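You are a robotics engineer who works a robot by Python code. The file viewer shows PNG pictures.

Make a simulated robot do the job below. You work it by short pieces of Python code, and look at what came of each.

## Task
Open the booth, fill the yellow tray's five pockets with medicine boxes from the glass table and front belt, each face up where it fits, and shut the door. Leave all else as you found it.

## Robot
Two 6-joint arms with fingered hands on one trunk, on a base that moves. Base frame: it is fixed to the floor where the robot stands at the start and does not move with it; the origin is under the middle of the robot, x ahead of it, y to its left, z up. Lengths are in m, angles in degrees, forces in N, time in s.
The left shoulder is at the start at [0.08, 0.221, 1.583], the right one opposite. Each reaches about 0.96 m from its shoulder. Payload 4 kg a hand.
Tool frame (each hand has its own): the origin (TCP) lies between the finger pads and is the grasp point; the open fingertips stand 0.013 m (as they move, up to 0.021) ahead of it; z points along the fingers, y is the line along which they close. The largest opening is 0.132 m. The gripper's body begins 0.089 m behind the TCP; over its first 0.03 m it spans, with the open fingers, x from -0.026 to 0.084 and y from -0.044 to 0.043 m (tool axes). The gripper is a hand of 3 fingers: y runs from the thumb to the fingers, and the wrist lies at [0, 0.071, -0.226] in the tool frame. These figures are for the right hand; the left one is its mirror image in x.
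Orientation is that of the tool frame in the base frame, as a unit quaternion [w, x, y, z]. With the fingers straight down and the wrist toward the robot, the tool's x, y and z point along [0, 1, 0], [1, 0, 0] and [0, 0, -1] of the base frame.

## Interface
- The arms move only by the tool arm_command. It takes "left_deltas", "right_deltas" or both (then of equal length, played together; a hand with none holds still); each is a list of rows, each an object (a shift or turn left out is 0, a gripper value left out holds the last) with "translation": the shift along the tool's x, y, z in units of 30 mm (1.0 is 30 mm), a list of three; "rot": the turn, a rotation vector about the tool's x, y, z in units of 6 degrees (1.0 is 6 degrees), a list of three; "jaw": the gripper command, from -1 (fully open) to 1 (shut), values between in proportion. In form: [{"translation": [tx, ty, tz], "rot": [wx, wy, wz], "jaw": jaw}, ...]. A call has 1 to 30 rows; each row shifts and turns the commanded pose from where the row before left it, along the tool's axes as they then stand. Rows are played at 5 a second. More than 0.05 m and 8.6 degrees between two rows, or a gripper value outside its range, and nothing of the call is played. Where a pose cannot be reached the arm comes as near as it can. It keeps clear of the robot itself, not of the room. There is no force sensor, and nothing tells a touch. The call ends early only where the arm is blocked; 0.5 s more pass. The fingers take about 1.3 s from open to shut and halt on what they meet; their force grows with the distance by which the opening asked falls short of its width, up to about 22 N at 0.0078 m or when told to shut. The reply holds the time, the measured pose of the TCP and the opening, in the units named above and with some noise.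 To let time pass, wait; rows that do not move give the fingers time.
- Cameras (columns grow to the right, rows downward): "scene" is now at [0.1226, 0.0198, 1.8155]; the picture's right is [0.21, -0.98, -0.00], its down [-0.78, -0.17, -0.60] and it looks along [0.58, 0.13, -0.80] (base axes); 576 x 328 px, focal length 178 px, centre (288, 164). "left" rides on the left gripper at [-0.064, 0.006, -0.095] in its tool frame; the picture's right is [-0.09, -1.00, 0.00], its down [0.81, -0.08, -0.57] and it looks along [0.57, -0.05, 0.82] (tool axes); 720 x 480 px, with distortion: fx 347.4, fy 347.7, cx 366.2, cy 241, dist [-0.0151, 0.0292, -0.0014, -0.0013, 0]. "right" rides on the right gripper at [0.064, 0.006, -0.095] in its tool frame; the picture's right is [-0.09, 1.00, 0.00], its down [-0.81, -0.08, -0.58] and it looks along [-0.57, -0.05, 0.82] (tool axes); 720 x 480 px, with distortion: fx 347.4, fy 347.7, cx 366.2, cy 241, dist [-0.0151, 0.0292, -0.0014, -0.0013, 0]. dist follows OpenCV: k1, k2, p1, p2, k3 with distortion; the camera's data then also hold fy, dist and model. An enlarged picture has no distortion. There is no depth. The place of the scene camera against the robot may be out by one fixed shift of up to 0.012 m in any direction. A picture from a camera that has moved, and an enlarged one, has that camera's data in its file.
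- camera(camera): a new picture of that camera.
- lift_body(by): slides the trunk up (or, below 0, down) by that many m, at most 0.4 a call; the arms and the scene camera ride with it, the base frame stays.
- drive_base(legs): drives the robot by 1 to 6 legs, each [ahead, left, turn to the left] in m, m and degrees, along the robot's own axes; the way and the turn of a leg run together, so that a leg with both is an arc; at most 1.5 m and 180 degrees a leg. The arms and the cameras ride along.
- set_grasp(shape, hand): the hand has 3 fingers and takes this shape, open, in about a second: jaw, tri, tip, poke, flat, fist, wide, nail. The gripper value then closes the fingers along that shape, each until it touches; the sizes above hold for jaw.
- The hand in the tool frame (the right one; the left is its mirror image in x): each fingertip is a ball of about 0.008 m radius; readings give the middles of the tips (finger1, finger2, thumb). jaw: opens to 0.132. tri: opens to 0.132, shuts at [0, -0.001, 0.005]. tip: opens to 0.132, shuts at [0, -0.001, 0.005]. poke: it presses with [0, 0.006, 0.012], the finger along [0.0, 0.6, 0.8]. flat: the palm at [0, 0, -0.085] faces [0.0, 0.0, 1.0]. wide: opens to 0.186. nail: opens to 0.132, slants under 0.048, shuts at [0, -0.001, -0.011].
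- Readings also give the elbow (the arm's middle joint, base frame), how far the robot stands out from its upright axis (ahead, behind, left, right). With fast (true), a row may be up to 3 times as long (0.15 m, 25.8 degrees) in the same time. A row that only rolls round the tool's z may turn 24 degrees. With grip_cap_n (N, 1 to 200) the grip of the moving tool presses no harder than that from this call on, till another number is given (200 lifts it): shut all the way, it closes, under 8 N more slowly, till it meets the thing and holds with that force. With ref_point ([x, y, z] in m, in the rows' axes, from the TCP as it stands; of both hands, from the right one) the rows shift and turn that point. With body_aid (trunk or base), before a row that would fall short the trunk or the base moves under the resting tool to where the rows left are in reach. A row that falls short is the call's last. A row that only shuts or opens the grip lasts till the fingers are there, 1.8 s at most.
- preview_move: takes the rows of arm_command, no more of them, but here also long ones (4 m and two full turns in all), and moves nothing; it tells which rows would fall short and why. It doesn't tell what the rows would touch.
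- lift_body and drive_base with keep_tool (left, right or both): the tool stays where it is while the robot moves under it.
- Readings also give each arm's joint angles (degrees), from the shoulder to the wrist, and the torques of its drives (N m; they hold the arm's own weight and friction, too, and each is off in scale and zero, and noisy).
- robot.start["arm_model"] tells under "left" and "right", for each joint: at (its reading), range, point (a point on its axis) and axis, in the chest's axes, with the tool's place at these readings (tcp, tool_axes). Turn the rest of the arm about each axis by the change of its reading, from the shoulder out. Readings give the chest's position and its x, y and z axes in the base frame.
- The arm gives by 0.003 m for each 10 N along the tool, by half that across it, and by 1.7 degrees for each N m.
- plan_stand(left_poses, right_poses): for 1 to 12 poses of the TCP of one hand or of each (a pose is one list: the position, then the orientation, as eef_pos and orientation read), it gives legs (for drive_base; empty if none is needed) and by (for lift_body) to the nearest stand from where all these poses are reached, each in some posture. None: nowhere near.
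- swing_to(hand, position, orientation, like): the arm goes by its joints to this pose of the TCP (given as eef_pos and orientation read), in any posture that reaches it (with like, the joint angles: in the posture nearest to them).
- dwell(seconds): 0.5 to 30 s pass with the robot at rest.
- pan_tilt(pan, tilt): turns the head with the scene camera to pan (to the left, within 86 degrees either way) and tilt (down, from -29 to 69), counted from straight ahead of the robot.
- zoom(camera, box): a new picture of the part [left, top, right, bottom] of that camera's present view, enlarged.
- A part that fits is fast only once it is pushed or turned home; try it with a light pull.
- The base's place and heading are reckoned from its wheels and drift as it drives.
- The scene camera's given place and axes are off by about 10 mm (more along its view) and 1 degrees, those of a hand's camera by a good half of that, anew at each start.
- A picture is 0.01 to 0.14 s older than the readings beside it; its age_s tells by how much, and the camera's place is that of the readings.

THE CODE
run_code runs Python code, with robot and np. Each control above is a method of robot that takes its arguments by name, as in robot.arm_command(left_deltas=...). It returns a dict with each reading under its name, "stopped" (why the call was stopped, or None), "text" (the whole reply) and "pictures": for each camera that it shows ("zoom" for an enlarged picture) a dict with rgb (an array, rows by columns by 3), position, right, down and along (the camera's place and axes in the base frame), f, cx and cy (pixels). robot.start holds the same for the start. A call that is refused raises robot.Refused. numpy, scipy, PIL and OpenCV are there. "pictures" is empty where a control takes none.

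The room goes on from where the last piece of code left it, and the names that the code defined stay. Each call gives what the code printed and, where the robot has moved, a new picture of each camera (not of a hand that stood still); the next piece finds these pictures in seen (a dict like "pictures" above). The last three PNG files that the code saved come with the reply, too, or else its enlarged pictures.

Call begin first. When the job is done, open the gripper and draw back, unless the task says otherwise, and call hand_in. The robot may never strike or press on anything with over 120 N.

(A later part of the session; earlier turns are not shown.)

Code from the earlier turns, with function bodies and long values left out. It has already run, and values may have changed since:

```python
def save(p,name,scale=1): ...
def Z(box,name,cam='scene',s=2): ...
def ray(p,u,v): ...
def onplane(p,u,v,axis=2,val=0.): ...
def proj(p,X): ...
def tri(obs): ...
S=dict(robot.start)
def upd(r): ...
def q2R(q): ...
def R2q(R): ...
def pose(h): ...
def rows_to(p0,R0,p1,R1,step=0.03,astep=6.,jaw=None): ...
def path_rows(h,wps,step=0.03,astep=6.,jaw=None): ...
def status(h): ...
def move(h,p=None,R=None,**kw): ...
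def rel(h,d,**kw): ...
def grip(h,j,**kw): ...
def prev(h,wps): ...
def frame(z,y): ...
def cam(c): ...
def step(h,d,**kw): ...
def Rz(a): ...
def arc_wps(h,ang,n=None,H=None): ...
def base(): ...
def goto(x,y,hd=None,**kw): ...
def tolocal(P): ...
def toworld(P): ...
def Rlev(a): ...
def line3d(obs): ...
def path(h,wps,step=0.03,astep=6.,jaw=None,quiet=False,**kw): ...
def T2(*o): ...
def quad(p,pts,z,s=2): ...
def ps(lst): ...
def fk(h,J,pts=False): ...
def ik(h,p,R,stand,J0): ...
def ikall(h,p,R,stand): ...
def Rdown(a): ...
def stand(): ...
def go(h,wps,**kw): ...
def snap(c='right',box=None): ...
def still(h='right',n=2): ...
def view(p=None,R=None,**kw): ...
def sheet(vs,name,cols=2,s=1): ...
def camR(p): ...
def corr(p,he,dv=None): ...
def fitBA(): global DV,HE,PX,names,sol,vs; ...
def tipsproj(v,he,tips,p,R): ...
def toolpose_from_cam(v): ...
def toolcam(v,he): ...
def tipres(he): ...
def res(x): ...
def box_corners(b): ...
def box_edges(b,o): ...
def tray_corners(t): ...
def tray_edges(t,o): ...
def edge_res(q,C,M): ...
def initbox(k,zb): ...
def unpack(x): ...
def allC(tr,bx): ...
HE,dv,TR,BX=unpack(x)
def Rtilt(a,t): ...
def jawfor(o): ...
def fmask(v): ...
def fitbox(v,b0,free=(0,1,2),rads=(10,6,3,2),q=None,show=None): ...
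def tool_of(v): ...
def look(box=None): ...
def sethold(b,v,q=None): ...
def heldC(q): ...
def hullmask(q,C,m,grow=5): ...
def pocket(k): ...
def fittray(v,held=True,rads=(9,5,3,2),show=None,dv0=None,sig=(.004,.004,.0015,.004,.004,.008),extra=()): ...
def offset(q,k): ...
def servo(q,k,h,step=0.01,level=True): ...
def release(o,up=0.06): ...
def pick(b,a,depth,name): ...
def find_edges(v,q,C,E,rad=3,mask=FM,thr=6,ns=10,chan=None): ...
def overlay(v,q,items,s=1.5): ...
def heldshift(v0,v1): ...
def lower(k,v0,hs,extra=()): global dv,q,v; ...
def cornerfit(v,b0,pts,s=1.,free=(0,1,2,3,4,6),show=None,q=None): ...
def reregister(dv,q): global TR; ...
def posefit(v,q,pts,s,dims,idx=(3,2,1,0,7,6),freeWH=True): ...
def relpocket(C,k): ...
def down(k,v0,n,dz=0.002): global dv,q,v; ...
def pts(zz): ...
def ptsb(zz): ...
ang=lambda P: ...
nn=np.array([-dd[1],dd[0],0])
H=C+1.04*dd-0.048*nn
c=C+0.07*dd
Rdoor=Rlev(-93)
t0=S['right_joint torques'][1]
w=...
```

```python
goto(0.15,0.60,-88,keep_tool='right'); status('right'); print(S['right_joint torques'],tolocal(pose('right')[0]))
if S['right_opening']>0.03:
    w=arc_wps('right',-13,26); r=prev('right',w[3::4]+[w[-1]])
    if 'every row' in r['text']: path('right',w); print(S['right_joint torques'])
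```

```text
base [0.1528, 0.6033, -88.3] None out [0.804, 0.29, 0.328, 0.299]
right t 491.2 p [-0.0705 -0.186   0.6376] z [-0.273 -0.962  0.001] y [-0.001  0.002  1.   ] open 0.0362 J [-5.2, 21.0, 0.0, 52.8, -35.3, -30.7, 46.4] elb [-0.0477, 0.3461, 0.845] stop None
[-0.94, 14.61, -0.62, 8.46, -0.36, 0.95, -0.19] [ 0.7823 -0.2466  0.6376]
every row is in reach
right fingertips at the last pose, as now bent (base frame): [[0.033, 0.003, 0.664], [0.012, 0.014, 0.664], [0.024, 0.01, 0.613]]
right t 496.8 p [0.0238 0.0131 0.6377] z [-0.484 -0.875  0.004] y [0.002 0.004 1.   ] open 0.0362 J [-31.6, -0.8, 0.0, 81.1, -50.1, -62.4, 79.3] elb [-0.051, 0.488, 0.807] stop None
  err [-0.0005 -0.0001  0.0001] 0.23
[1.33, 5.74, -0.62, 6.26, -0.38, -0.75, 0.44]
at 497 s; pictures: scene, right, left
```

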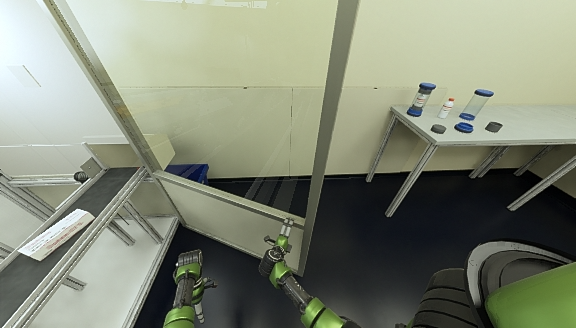

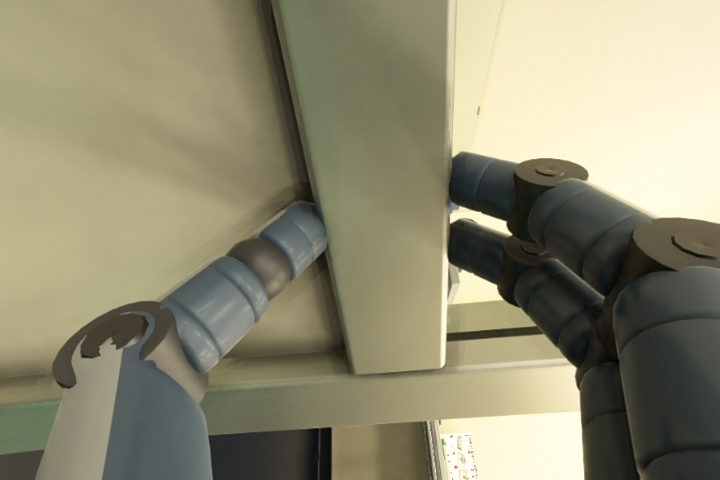

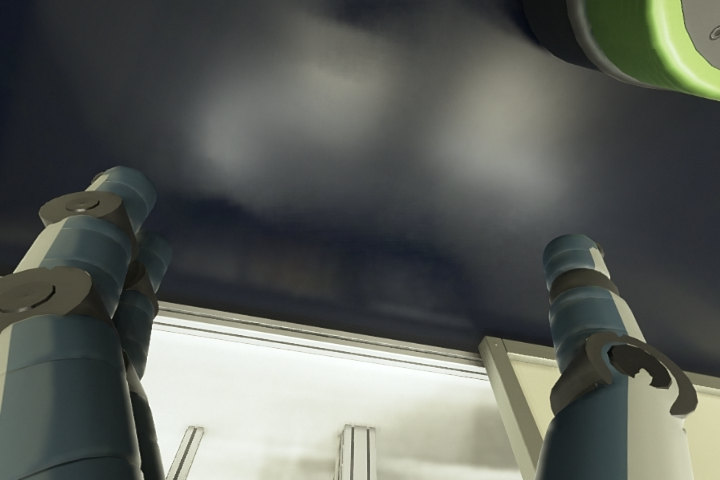

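```python
goto(0.40,0.72,-102,keep_tool='right'); status('right'); print(S['right_joint torques'],tolocal(pose('right')[0]))
if S['right_opening']>0.03:
    w=arc_wps('right',-13,26); r=prev('right',w[3::4]+[w[-1]])
    if 'every row' in r['text']: path('right',w); print(S['right_joint torques'])
```

```text
base [0.4064, 0.7229, -102.0] None out [0.792, 0.29, 0.328, 0.301]
right t 505.1 p [0.027  0.0153 0.6373] z [-0.486 -0.874  0.007] y [0.003 0.006 1.   ] open 0.0361 J [-7.9, 19.0, 0.0, 55.5, -36.9, -32.2, 48.7] elb [0.1622, 0.5304, 0.8359] stop None
[0.94, 12.72, -0.59, 6.38, -0.17, 0.17, 0.09] [ 0.771  -0.224   0.6373]
every row is in reach
right fingertips at the last pose, as now bent (base frame): [[0.171, 0.176, 0.663], [0.153, 0.192, 0.664], [0.163, 0.185, 0.613]]
right t 510.7 p [0.1659 0.1861 0.6379] z [-0.668 -0.744  0.004] y [0.002 0.004 1.   ] open 0.0362 J [-35.4, -1.0, 0.0, 81.5, -50.4, -64.6, 81.2] elb [0.1897, 0.6637, 0.805] stop None
  err [ 0.0013 -0.0013  0.0006] 0.25
[1.49, 7.49, -0.74, 8.47, -1.45, -0.81, 0.54]
at 511 s; pictures: scene, right, left
```

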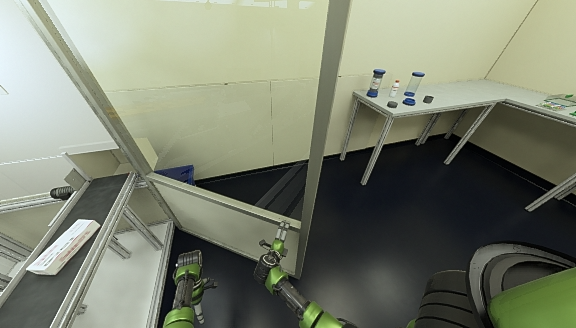

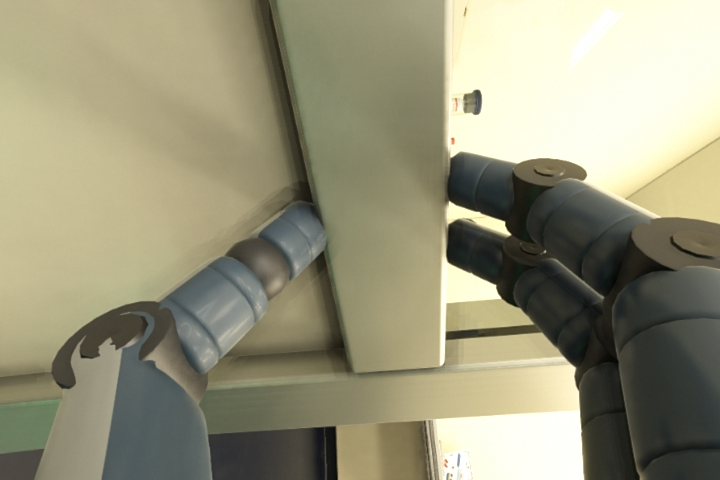

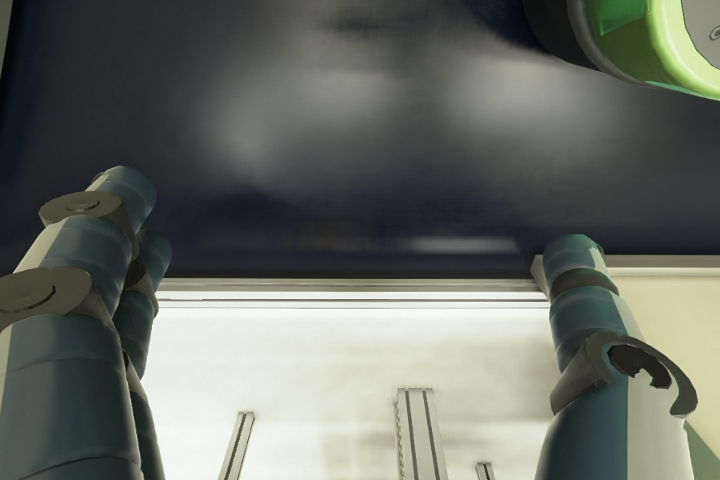

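```python
grip('right',0); upd(robot.dwell(seconds=0.5)); print(S['right_opening'])
p,R=pose('right'); Cdoor=p.copy(); move('right',p-0.035*R[:,2],None,step=0.01)
goto(0.40,1.03); goto(-0.2,1.05,-102)
hd=base()[1]
go('right',[(toworld([0.60,-0.18,0.64]),Rlev(hd)),(toworld([0.47,-0.15,0.64]),Rlev(hd+46))],jaw=0.95)
goto(-0.2,1.05,0); goto(-0.55,0.9); upd(robot.pan_tilt(pan=-25,tilt=40))
```

```text
right opening 0.0651 None
0.0651
right t 514.2 p [0.19   0.2135 0.6377] z [-0.67  -0.742  0.003] y [0.001 0.003 1.   ] open 0.0651 J [-40.7, -3.0, 0.0, 83.7, -50.8, -68.9, 84.6] elb [0.183, 0.6747, 0.8029] stop None
  err [ 0.0001  0.0006 -0.0012] 0.2
base [0.4018, 1.0324, -103.1] None out [0.566, 0.29, 0.328, 0.321]
base [-0.2127, 1.0574, -102.1] None out [0.567, 0.29, 0.329, 0.32]
right t 523.4 p [-0.4579  0.6294  0.6399] z [ 0.554 -0.833  0.004] y [-0.005  0.001  1.   ] open 0.0021 J [21.4, -18.5, 0.0, 98.0, 51.0, -65.8, -83.5] elb [-0.4021, 1.0904, 0.8093] stop None
  err [-0.      0.0001 -0.0001] 0.41
base [-0.2025, 1.0468, -0.2] None out [0.528, 0.29, 0.328, 0.378]
base [-0.5618, 0.9005, -0.4] None out [0.529, 0.29, 0.328, 0.378]
at 532 s; pictures: scene, right, left
```

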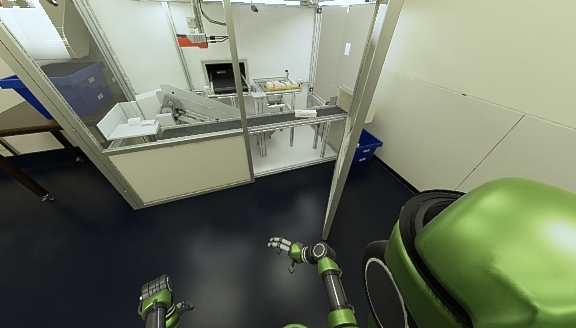

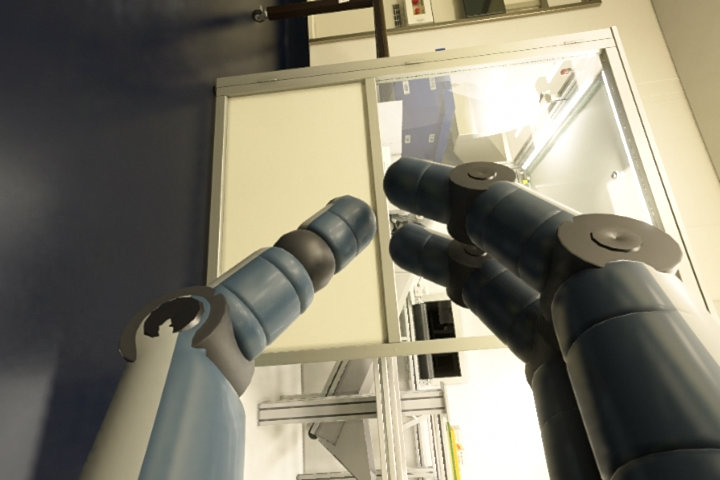

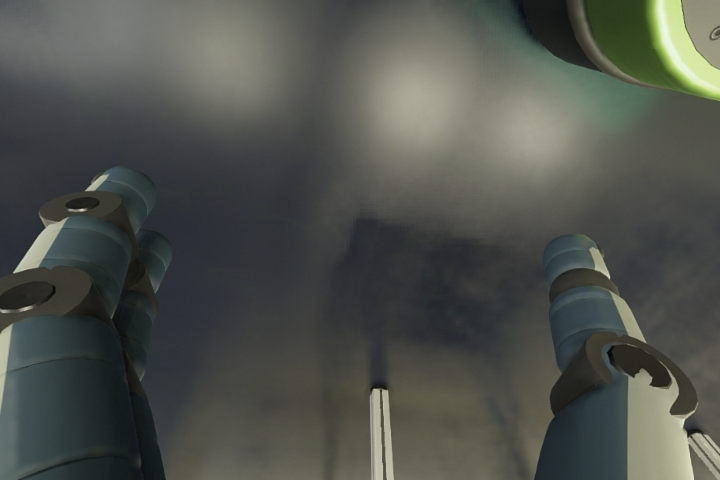

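```python
s=cam('scene'); print('edge',onplane(s,326,240,2,0.02))
goto(-0.56,0.20); goto(-0.45,0.20); status('right')
p,R=pose('right')
go('right',[(p+[0.02,0,0.06],R)]); h1=look(); save(h1,'a.png',1.5)
go('right',[(p+[0.02,0,-0.06],R)]); h2=look(); save(h2,'b.png',1.5)
```

```text
edge [0.0789 0.267  0.02  ]
base [-0.5646, 0.1917, -1.1] None out [0.528, 0.29, 0.329, 0.377]
base [-0.45, 0.1973, -1.1] None out [0.528, 0.29, 0.328, 0.378]
right t 537.9 p [0.0154 0.042  0.6404] z [0.707 0.707 0.005] y [-0.001 -0.006  1.   ] open 0.0029 J [21.5, -18.5, 0.0, 97.8, 51.1, -66.0, -83.6] elb [-0.4483, 0.0066, 0.813] stop None
right t 539.0 p [0.0342 0.0425 0.6995] z [0.706 0.708 0.003] y [ 0.001 -0.005  1.   ] open 0.0029 J [19.8, -17.8, 0.0, 107.5, 47.7, -71.4, -73.9] elb [-0.4459, 0.004, 0.8109] stop None
  err [-0.0012  0.0005 -0.0009] 0.16
right t 540.8 p [0.0354 0.0428 0.5801] z [0.708 0.706 0.008] y [-0.003 -0.008  1.   ] open 0.0029 J [19.8, -12.2, 0.0, 82.1, 55.2, -59.0, -91.2] elb [-0.414, -0.0123, 0.8054] stop None
  err [ 0.      0.0008 -0.0003] 0.2
at 541 s; pictures: scene, right, left, a.png, b.png
```

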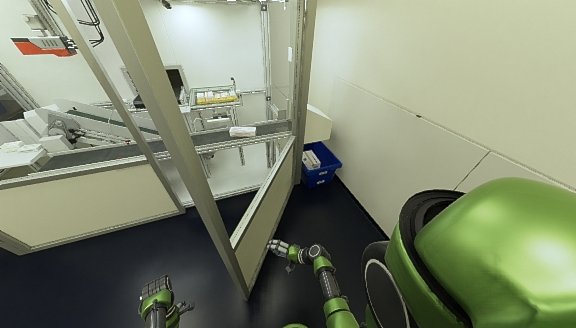

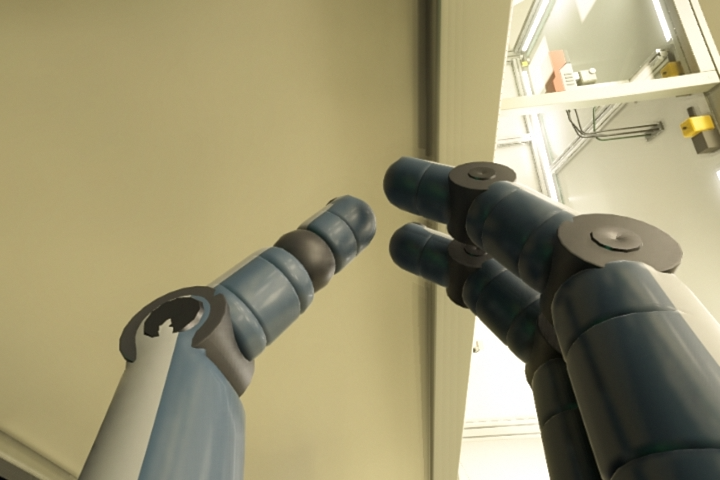

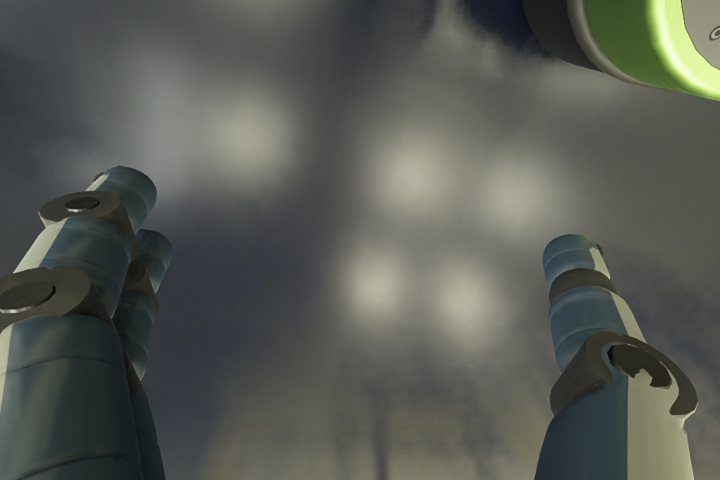

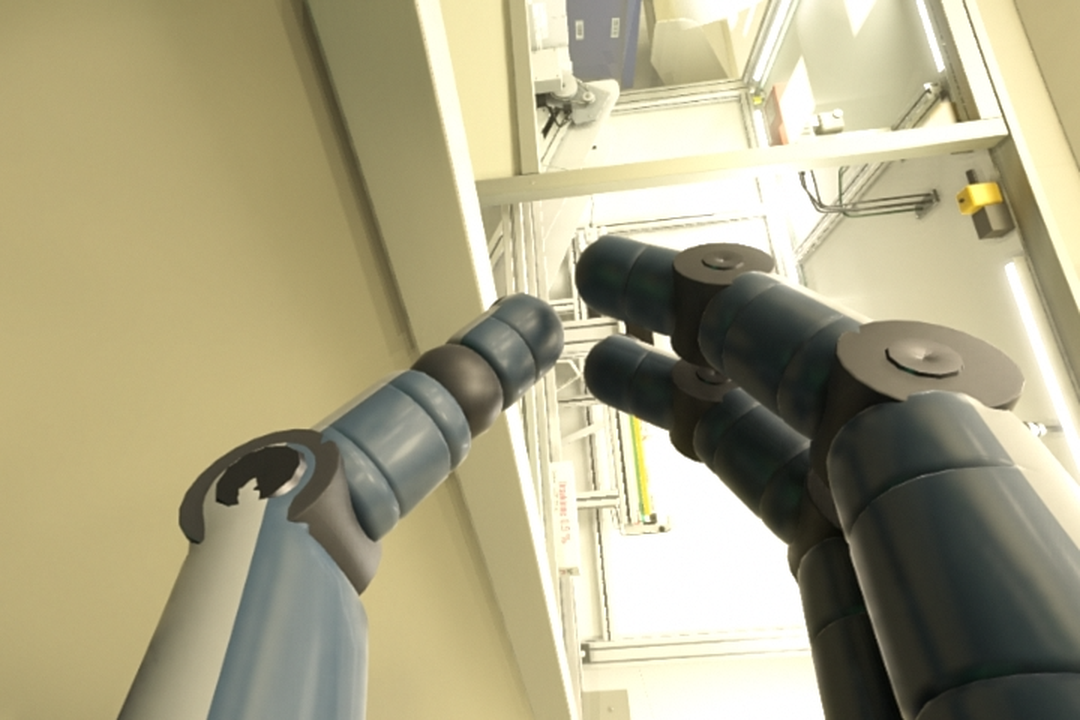

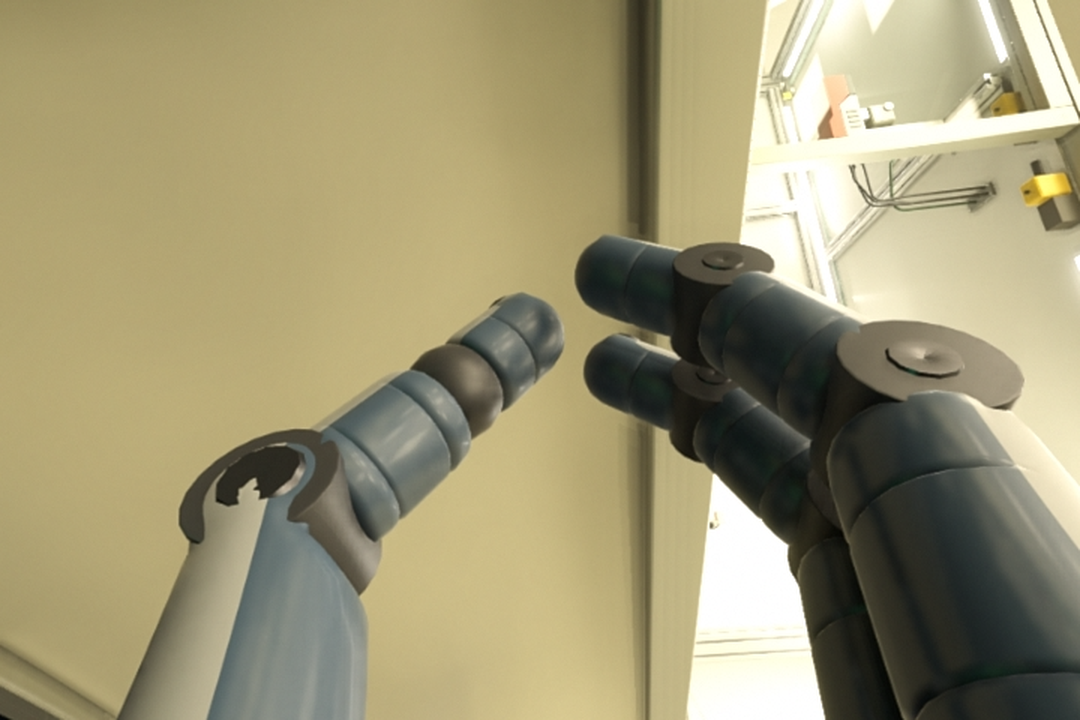

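```python
q1,q2=corr(h1,HE),corr(h2,HE); f=lambda *a:[(u/1.5,w/1.5) for u,w in a]
for A,B in ((f((305,0),(535,720)),f((662,0),(654,720))),(f((418,0),(568,720)),f((768,0),(690,720)))):
    X,d=line3d([(q1,A),(q2,B)]); print(X,d,np.degrees(np.arctan2(d[1],d[0])))
s=cam('scene'); print('edge',onplane(s,247,300,2,0.02),'hinge',onplane(s,293,190,2,0.02),'rail',onplane(s,231,241,2,0.657),onplane(s,294,138,2,0.657),'left door',onplane(s,186,213,2,0.02))
print(H, (X-H)@np.array([-d[1],d[0],0]))
```

```text
[0.0802 0.1708 0.6208] [-0.7107  0.7035 -0.0028] 135.29403649751757
[0.0859 0.1715 0.6573] [-0.6995  0.7146  0.0019] 134.39063688611375
edge [0.0758 0.2522 0.02  ] hinge [ 0.786  -0.4444  0.02  ] rail [0.1378 0.2118 0.657 ] [ 0.7876 -0.441   0.657 ] left door [0.9664 0.5811 0.02  ]
[ 0.851  -0.5025  0.    ] 0.07519407110097585
at 541 s; pictures: none, as the robot has not moved
```

```python
dd=np.array([0.706,-0.708,0]); no=np.array([0.708,0.706,0])
c=np.array([0.083,0.171,0.639])+0.045*dd; H=c+0.97*dd; H[2]=0; print(c,H)
go('right',[(c-0.045*no,Rlev(45))],step=0.02)
goto(-0.37,0.28,keep_tool='right'); status('right')
path('right',[(c-0.013*no,Rlev(45))],step=0.005); v=look(); save(v,'a.png')
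w=arc_wps('right',-16,30); r=prev('right',w[3::4]+[w[-1]])
if 'every row' in r['text']: path('right',w); print(S['right_joint torques'])
```

```text
[0.1148 0.1391 0.639 ] [ 0.7996 -0.5476  0.    ]
right t 542.8 p [0.0829 0.1049 0.6362] z [ 0.709  0.705 -0.007] y [0.006 0.004 1.   ] open 0.0029 J [4.7, -11.0, 0.0, 91.7, 46.5, -54.4, -69.6] elb [-0.4081, -0.0202, 0.8037] stop None
  err [-0.     -0.0025 -0.0028] 0.43
base [-0.3677, 0.2824, -0.7] None out [0.528, 0.29, 0.328, 0.396]
right t 545.8 p [0.0844 0.1087 0.6384] z [ 0.71   0.704 -0.005] y [0.004 0.003 1.   ] open 0.0029 J [26.4, -18.9, 0.0, 98.2, 50.8, -69.7, -86.8] elb [-0.369, 0.1025, 0.8131] stop None
right t 547.5 p [0.1043 0.1292 0.6382] z [ 0.709  0.705 -0.008] y [0.009 0.003 1.   ] open 0.0029 J [20.1, -17.4, 0.0, 97.3, 50.1, -65.2, -82.0] elb [-0.3602, 0.0895, 0.8105] stop None
  err [-0.0013 -0.0008 -0.0008] 0.54
every row is in reach
right fingertips at the last pose, as now bent (base frame): [[0.317, 0.309, 0.65], [0.329, 0.288, 0.65], [0.322, 0.298, 0.63]]
right t 554.6 p [0.3179 0.2956 0.6413] z [ 0.872  0.489 -0.004] y [ 0.006 -0.004  1.   ] open 0.0038 J [-17.6, 9.7, 0.0, 69.5, 19.1, -31.4, -24.6] elb [-0.1969, 0.0891, 0.8151] stop None
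  err [-0.0021  0.0015  0.0016] 0.52
[0.22, 12.05, -0.62, 8.09, 0.22, 0.77, -0.01]
at 555 s; pictures: scene, right, left, a.png
```

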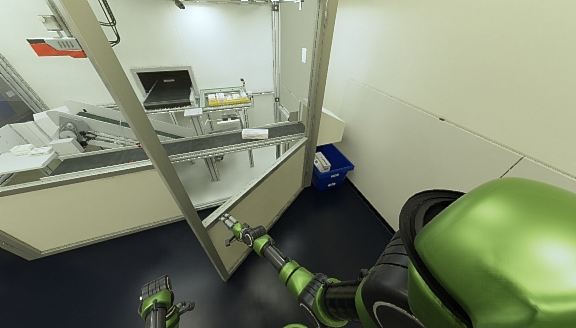

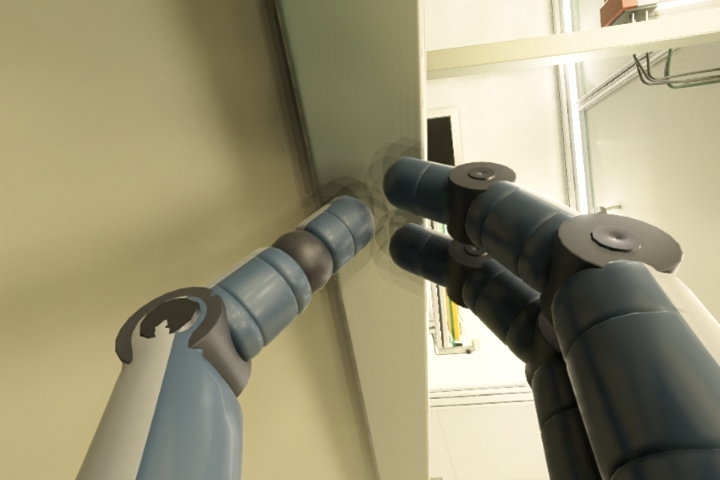

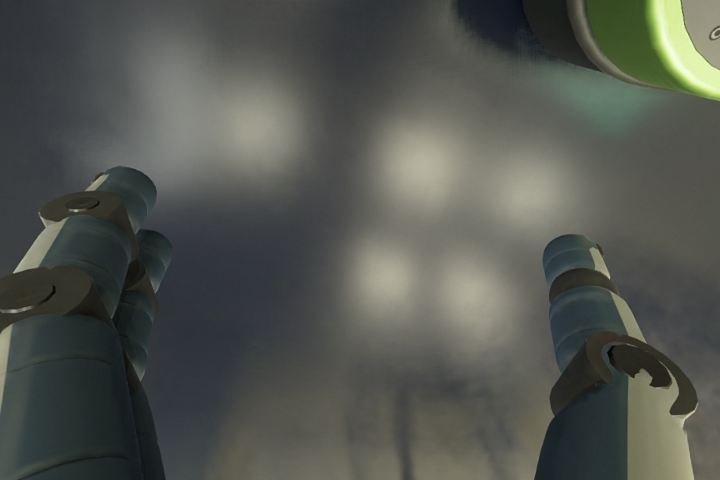

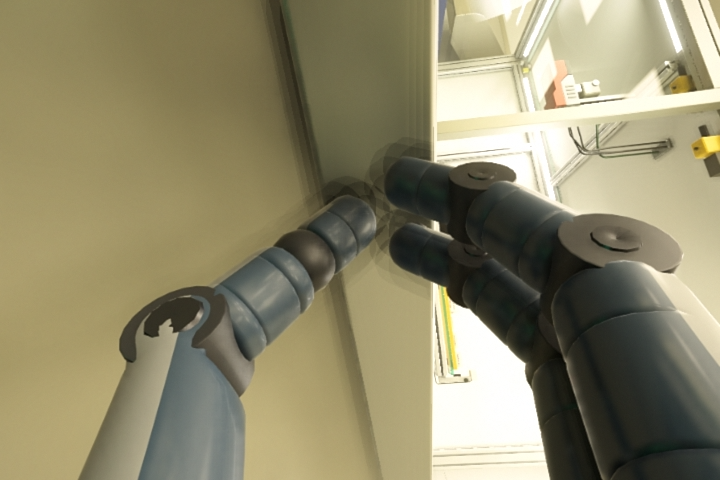

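```python
p,R=pose('right'); move('right',p-0.02*R[:,2]+[0,0,-0.002],None,step=0.01,quiet=True)
goto(-0.19,0.50,keep_tool='right'); status('right')
p,R=pose('right'); move('right',p+0.02*R[:,2],None,step=0.005,quiet=True)
w=arc_wps('right',-16,30); r=prev('right',w[3::4]+[w[-1]])
if 'every row' in r['text']: path('right',w); print(S['right_joint torques'])
```

```text
base [-0.1829, 0.506, -1.2] None out [0.528, 0.29, 0.328, 0.385]
right t 561.9 p [0.3036 0.29   0.6403] z [ 0.872  0.489 -0.004] y [ 0.006 -0.004  1.   ] open 0.0038 J [24.3, -19.5, 0.0, 98.7, 48.7, -56.4, -74.3] elb [-0.1862, 0.321, 0.8106] stop None
every row is in reach
right fingertips at the last pose, as now bent (base frame): [[0.576, 0.413, 0.649], [0.582, 0.389, 0.649], [0.578, 0.401, 0.628]]
right t 569.8 p [0.5758 0.3995 0.6383] z [ 0.973  0.232 -0.001] y [ 0.003 -0.006  1.   ] open 0.0038 J [-8.9, 17.0, 0.0, 58.8, 10.3, -26.3, -12.6] elb [0.0351, 0.3036, 0.8309] stop None
  err [ 0.0017 -0.0003 -0.0013] 0.28
[0.01, 13.96, -0.58, 8.03, 0.06, 0.77, 0.07]
at 570 s; pictures: scene, right, left
```

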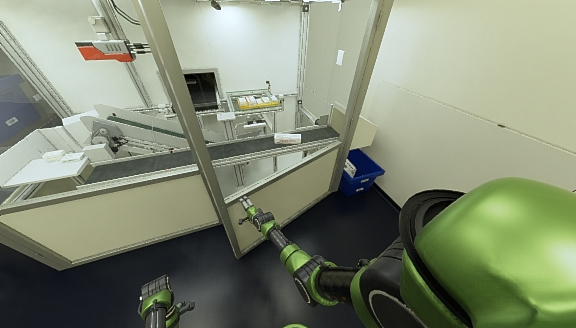

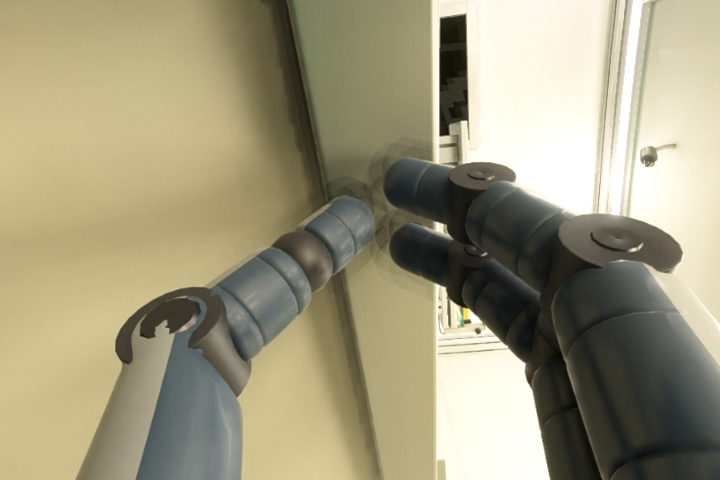

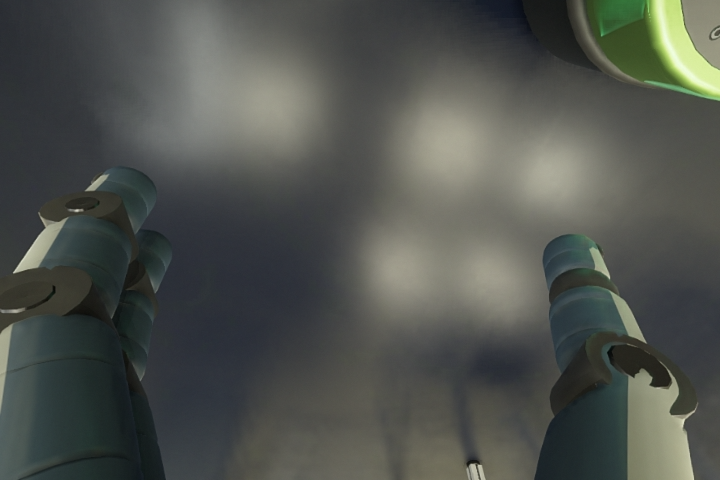

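```python
p,R=pose('right'); move('right',p-0.02*R[:,2],None,step=0.01,quiet=True)
goto(0.08,0.61,keep_tool='right'); status('right')
p,R=pose('right'); move('right',p+0.02*R[:,2],None,step=0.005,quiet=True)
w=arc_wps('right',-13,28); r=prev('right',w[3::4]+[w[-1]])
if 'every row' in r['text']: path('right',w); print(S['right_joint torques'])
upd(robot.pan_tilt(pan=-5,tilt=45))
zz=snap('scene',[230,140,370,250]); save(zz,'a.png',2)
```

```text
base [0.0874, 0.6126, -1.0] None out [0.528, 0.29, 0.328, 0.324]
right t 577.1 p [0.5657 0.3985 0.6372] z [ 0.972  0.235 -0.004] y [ 0.006 -0.006  1.   ] open 0.0038 J [13.0, -26.9, 0.0, 103.4, 37.2, -36.1, -49.8] elb [0.0313, 0.4209, 0.8269] stop None
every row is in reach
right fingertips at the last pose, as now bent (base frame): [[0.809, 0.441, 0.648], [0.809, 0.417, 0.648], [0.808, 0.429, 0.628]]
right t 584.8 p [0.8046 0.428  0.6394] z [ 1.     0.02  -0.006] y [ 0.006 -0.006  1.   ] open 0.0038 J [-5.3, 7.5, 0.0, 71.9, -5.0, -29.7, 6.8] elb [0.2463, 0.3958, 0.8121] stop None
  err [-0.0006 -0.001   0.002 ] 0.57
[0.12, 11.39, -0.71, 8.16, -0.08, 0.78, 0.04]
at 586 s; pictures: scene, right, left, a.png
```

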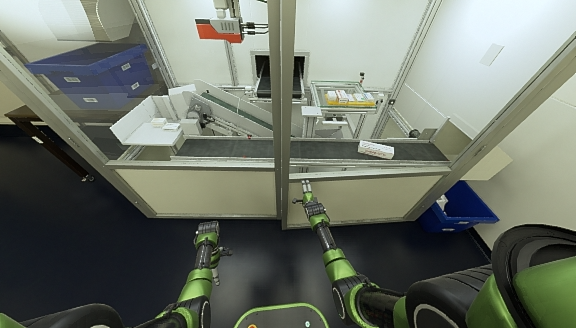

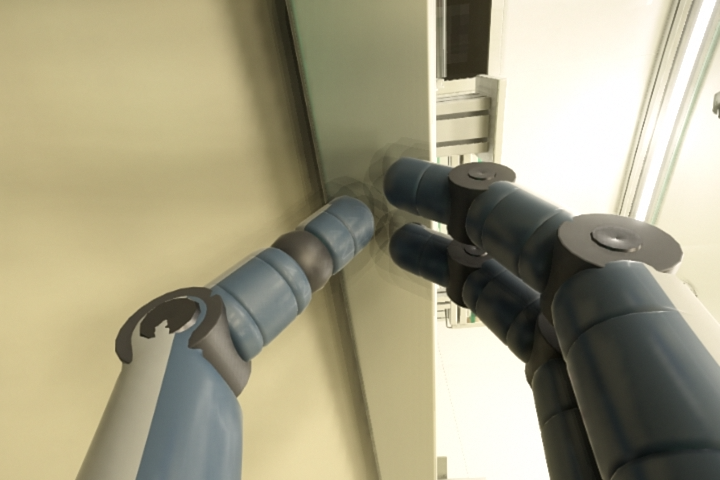

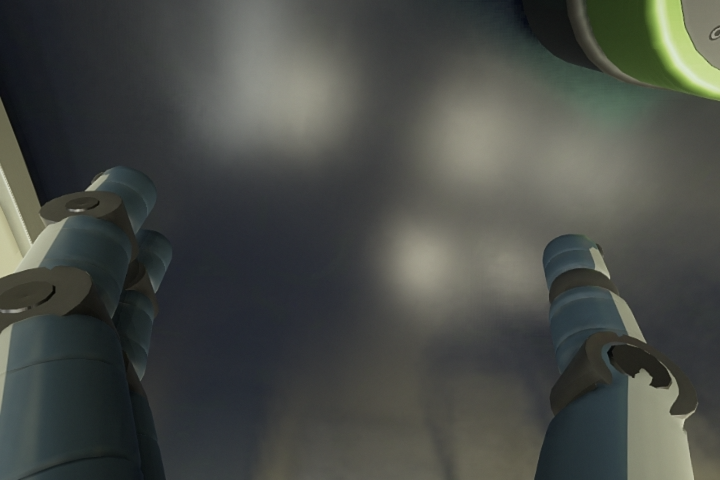

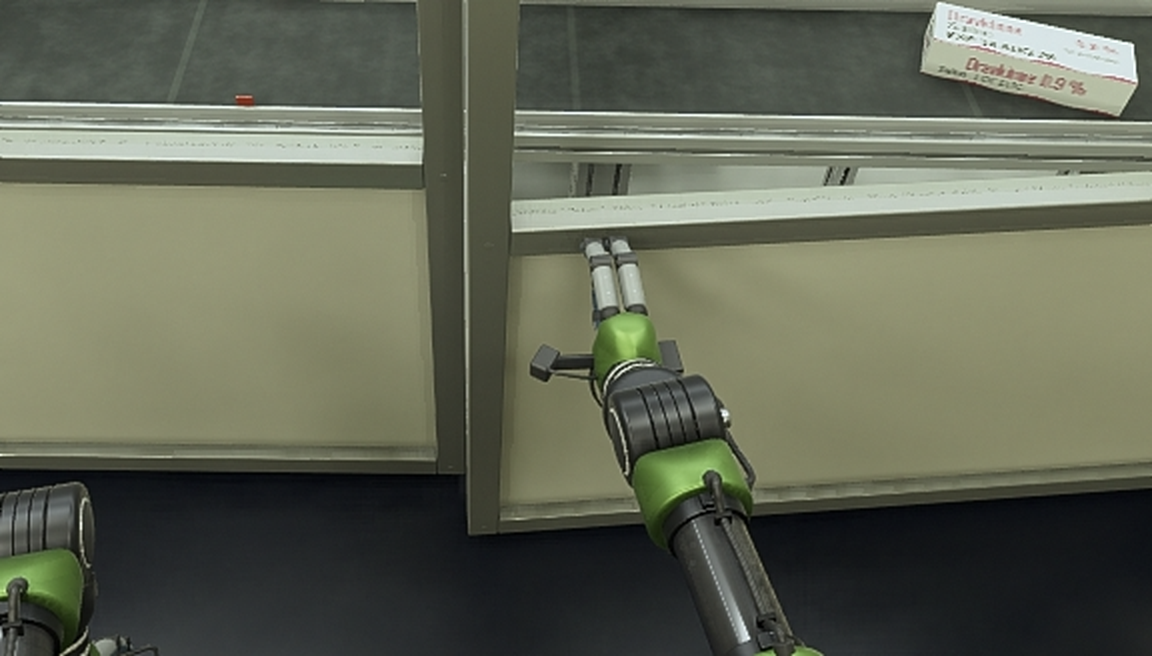

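```python
a,b_=onplane(zz,211,82,2,0.657),onplane(zz,256,116.5,2,0.657); gap=(a-b_)@Rz(-5)[:,0]; print(a,b_,gap)
p,R=pose('right'); move('right',p-0.02*R[:,2],None,step=0.01,quiet=True)
goto(0.16,0.61,keep_tool='right')
p,R=pose('right'); move('right',p+0.02*R[:,2],None,step=0.005,quiet=True)
ang=np.degrees((gap-0.025)/1.04); print(ang)
path('right',arc_wps('right',-ang,16)); t0=S['right_joint torques'][1]; print(S['right_joint torques'])
for i in range(12):
    step('right',0.003*pose('right')[1][:,2]); t=S['right_joint torques']; print(i,S['right_eef_pos'],t)
    if t[1]>t0+3 or S['stopped']: print('load'); break
    t0=min(t[1],t0+0.4)
zz=snap('scene',[250,150,340,230]); save(zz,'a.png',2)
```

```text
[0.9558 0.6092 0.657 ] [0.8575 0.5292 0.657 ] 0.09095966953520185
base [0.158, 0.6108, -0.6] None out [0.645, 0.29, 0.328, 0.3]
3.6338564254275947
right t 594.5 p [0.8661 0.4249 0.6383] z [ 0.999 -0.044 -0.01 ] y [ 0.01  -0.006  1.   ] open 0.0031 J [-7.3, 6.0, 0.0, 73.7, -12.9, -31.1, 17.1] elb [0.313, 0.3934, 0.8073] stop None
  err [-0.0002  0.0004  0.001 ] 0.36
[0.13, 10.91, -0.61, 8.13, -0.09, 0.83, 0.03]
0 [0.8694, 0.4249, 0.6373] [0.53, 10.94, -0.68, 8.17, -0.02, 0.89, -0.02]
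1 [0.8712, 0.4254, 0.6362] [0.63, 11.11, -0.69, 8.18, -0.02, 0.91, -0.04]
2 [0.8744, 0.4243, 0.6367] [0.68, 11.3, -0.66, 8.09, 0.02, 0.92, -0.02]
3 [0.8776, 0.4254, 0.6355] [0.45, 11.44, -0.59, 8.09, -0.02, 0.85, -0.03]
4 [0.8819, 0.4237, 0.6359] [0.2, 11.8, -0.65, 8.32, -0.09, 0.77, 0.04]
5 [0.8848, 0.4238, 0.637] [0.61, 11.72, -0.73, 8.2, 0.0, 0.88, -0.04]
6 [0.8878, 0.4235, 0.6359] [0.21, 12.04, -0.66, 8.19, -0.15, 0.88, 0.07]
7 [0.8899, 0.4247, 0.6366] [0.58, 13.24, -0.73, 8.61, -0.17, 0.89, 0.09]
8 [0.89, 0.4247, 0.6368] [0.96, 15.91, -0.59, 8.28, -0.17, 0.88, 0.07]
load
at 600 s; pictures: scene, right, left, a.png
```

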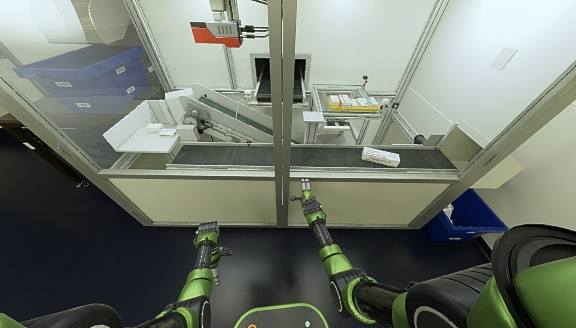

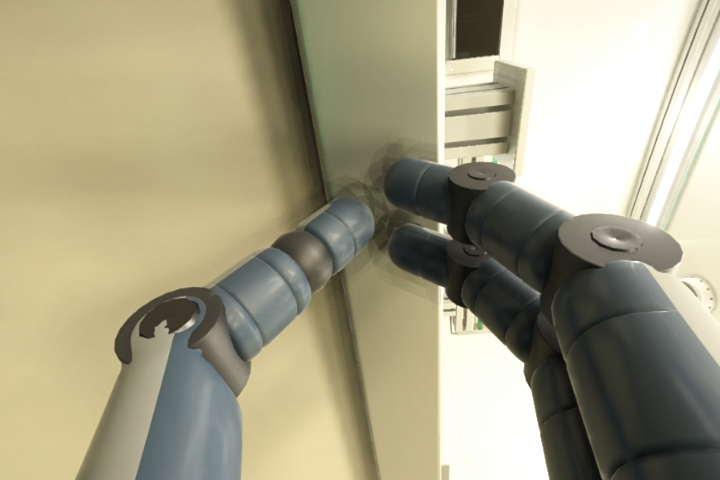

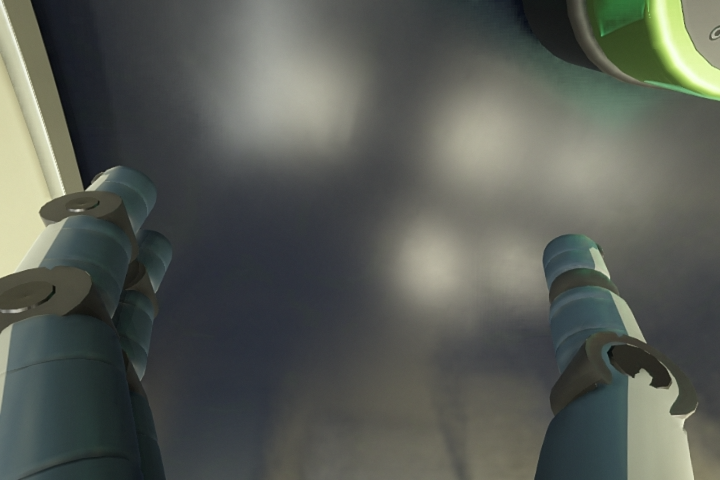

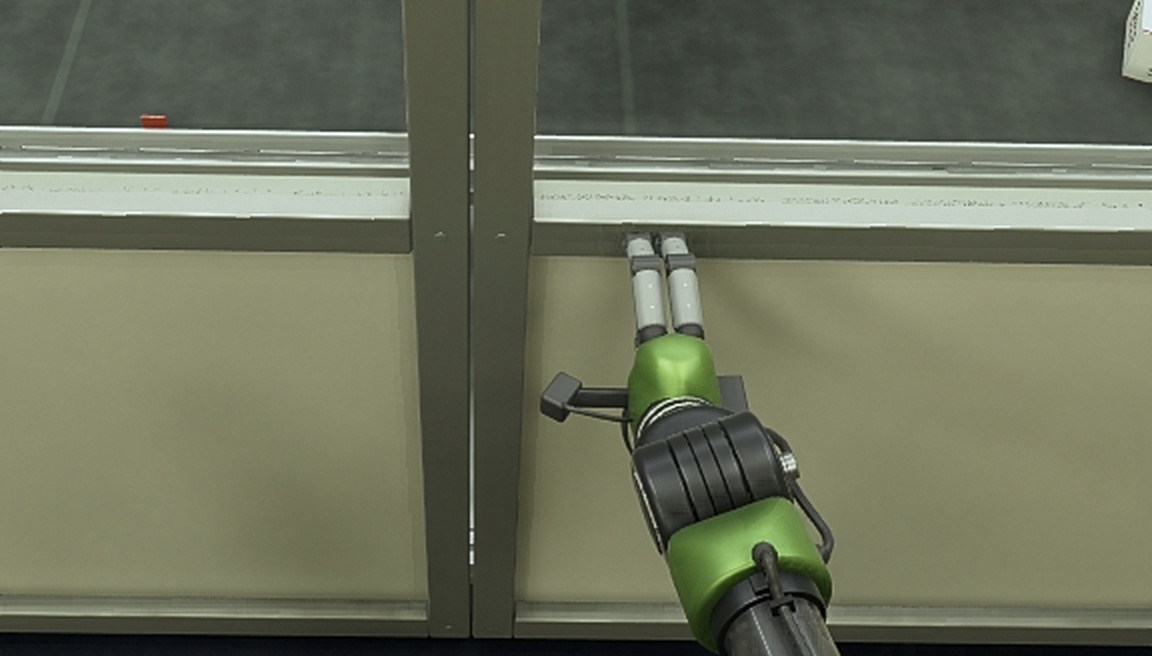

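```python
p,R=pose('right'); move('right',p-0.10*R[:,2],None,step=0.015)
grip('right',-1)
goto(-0.02,0.60); upd(robot.lift_body(by=0.2)); upd(robot.pan_tilt(pan=-5,tilt=38)); upd(robot.dwell(seconds=4))
s=cam('scene'); print(S['right_opening'],S['left_opening'])
c=proj(s,[1.40,-0.05,0.85])[0]; print(c)
z1=snap('scene',[int(c[0]-45),int(c[1]-26),int(c[0]+45),int(c[1]+26)]); save(z1,'a.png',2)
z2=snap('scene',[225,165,345,250]); save(z2,'b.png',2)
z3=snap('scene',[30,30,540,270]); save(z3,'c.png',2)
```

```text
right t 602.2 p [0.7922 0.4275 0.6389] z [ 0.999 -0.051 -0.003] y [ 0.003 -0.003  1.   ] open 0.0035 J [-9.5, -5.3, 0.0, 86.3, -16.2, -32.9, 21.4] elb [0.239, 0.3888, 0.8012] stop None
  err [ 0.0021 -0.0018  0.0013] 0.41
right opening 0.1314 None
base [-0.0198, 0.5977, -1.1] None out [0.653, 0.29, 0.328, 0.303]
0.1315 0.1319
[346.0198 140.2853]
at 614 s; pictures: scene, right, left, a.png, b.png, c.png
```

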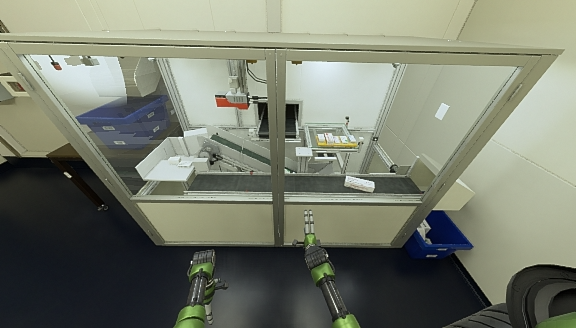

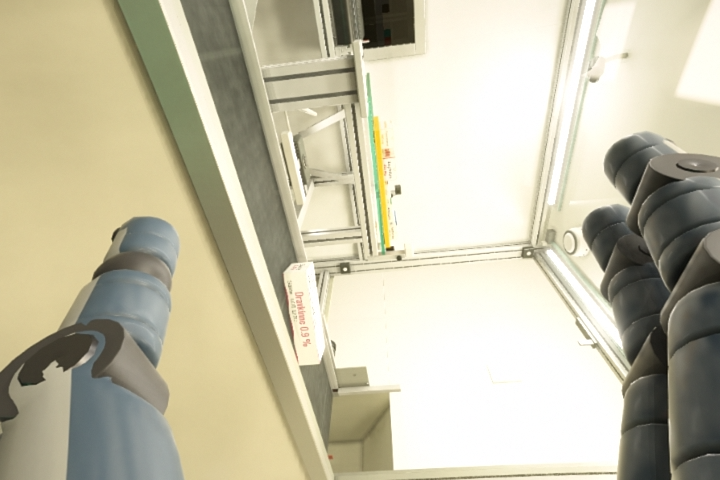

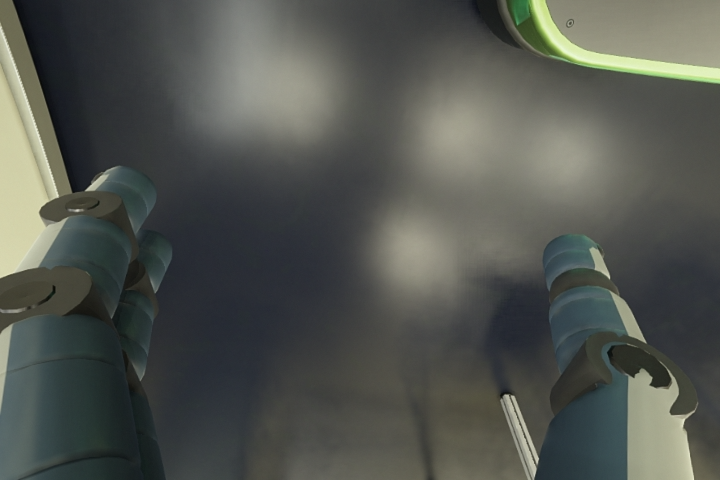

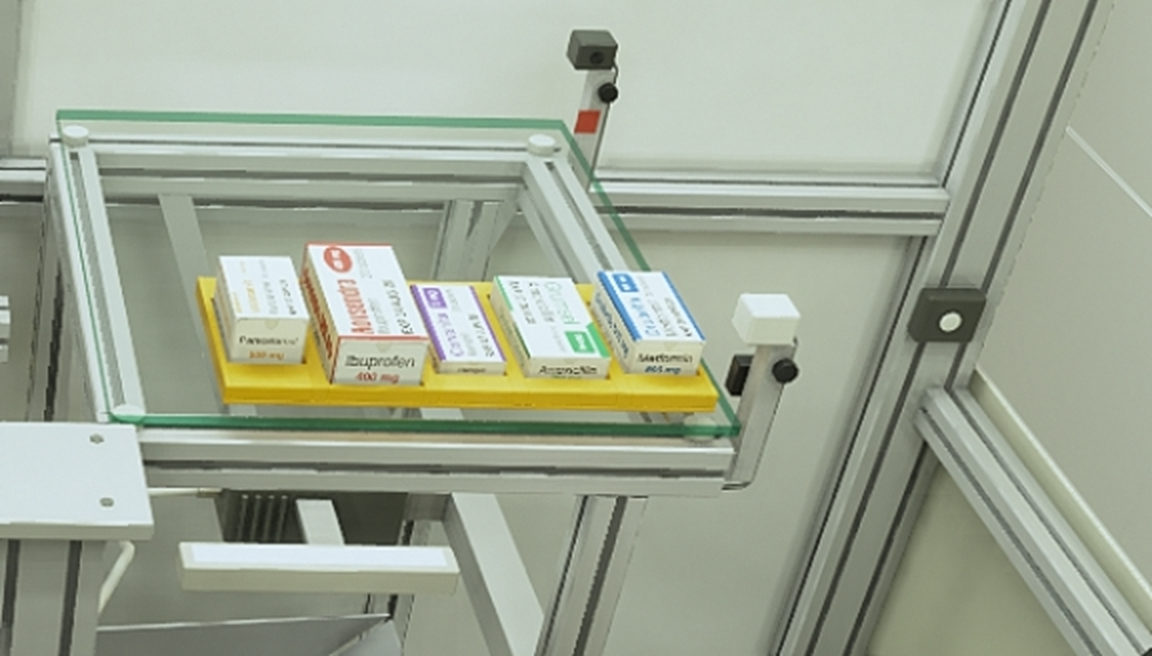

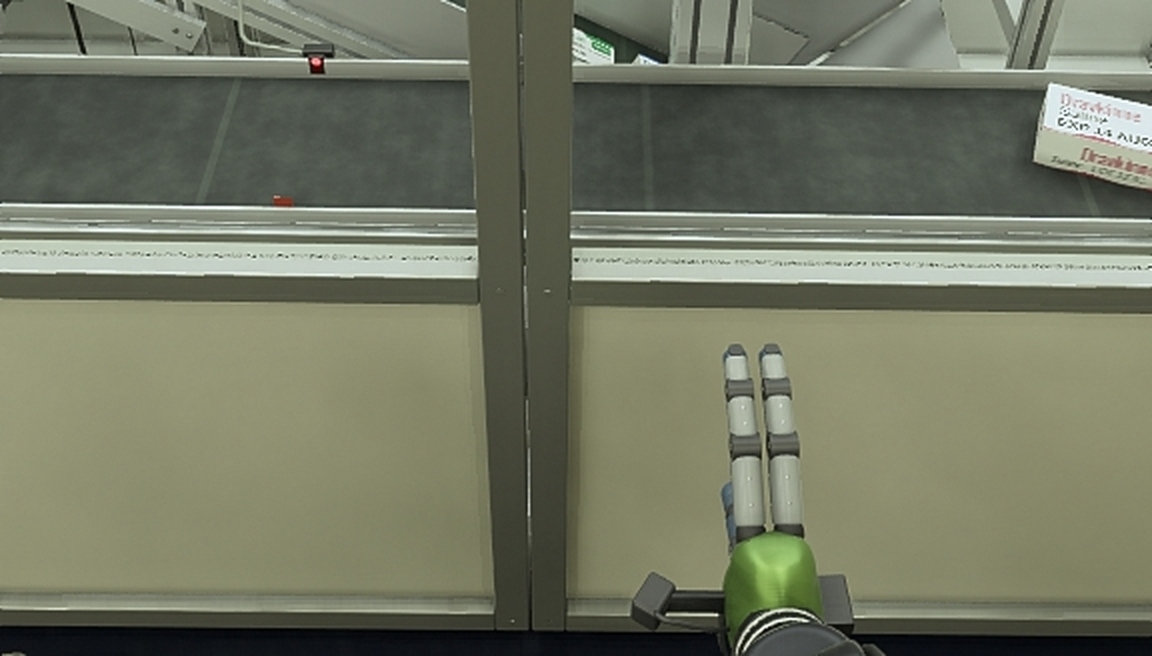

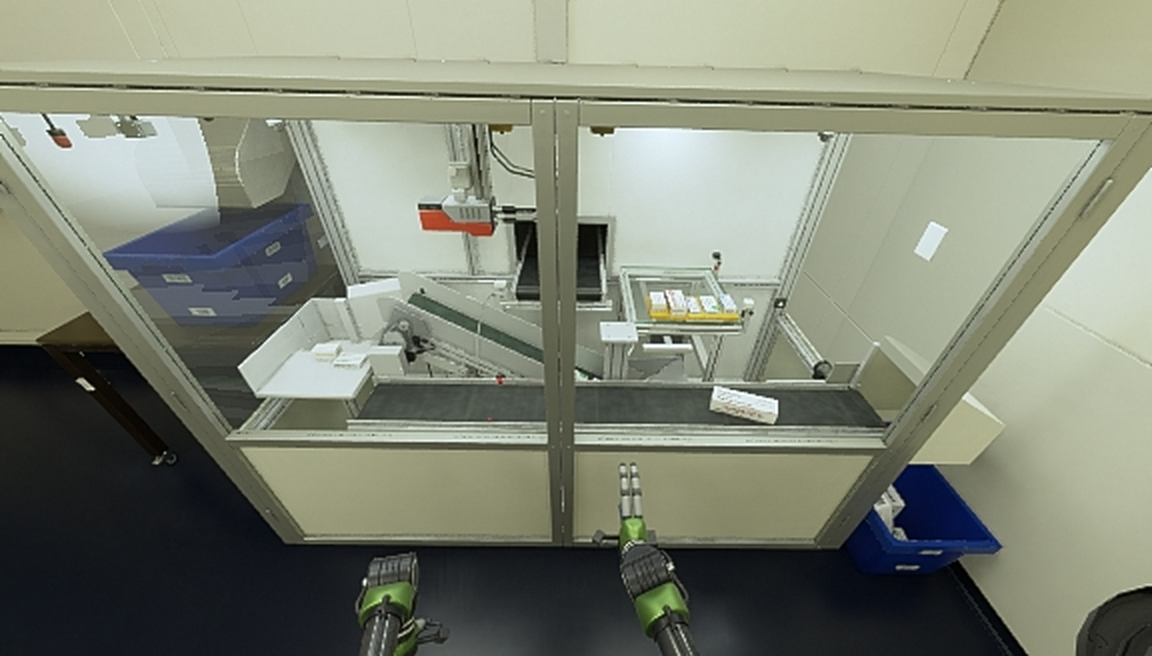

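```python
r = robot.camera(camera="scene")
from PIL import Image
p = r["pictures"]["scene"]
Image.fromarray(p["rgb"]).resize((1152,656), Image.LANCZOS).save("final_scene.png")
print(r["text"][:1500])
```

```text
taken
at 614 s; pictures: final_scene.png
```

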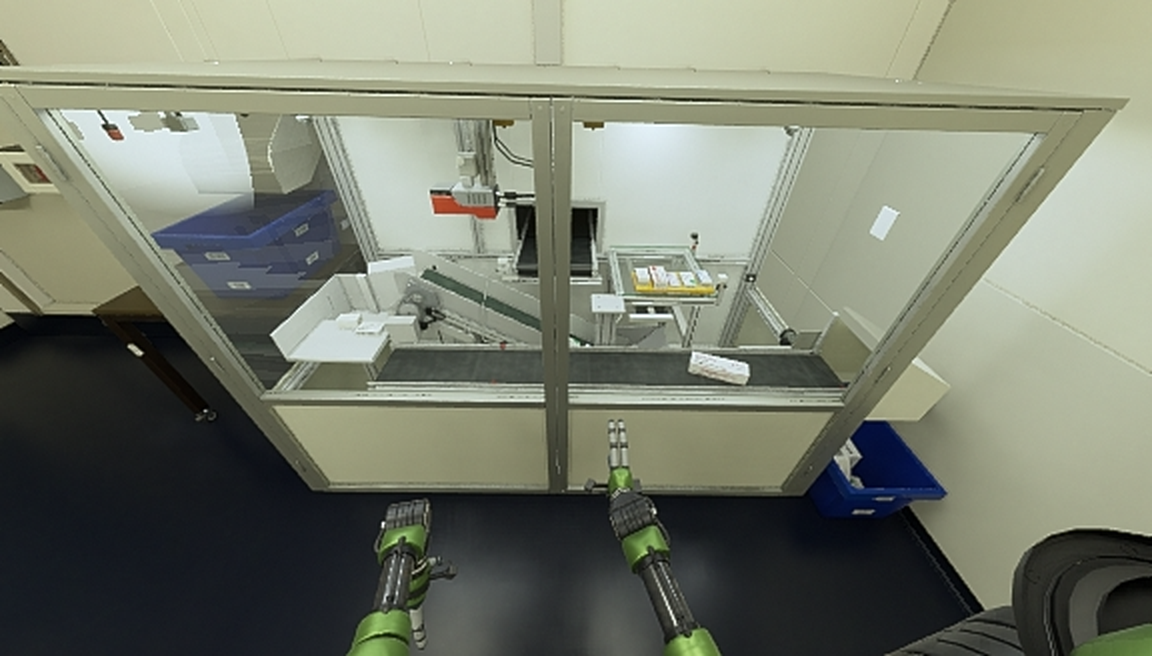

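Request:
hand_in()

```text
Handed in.
```

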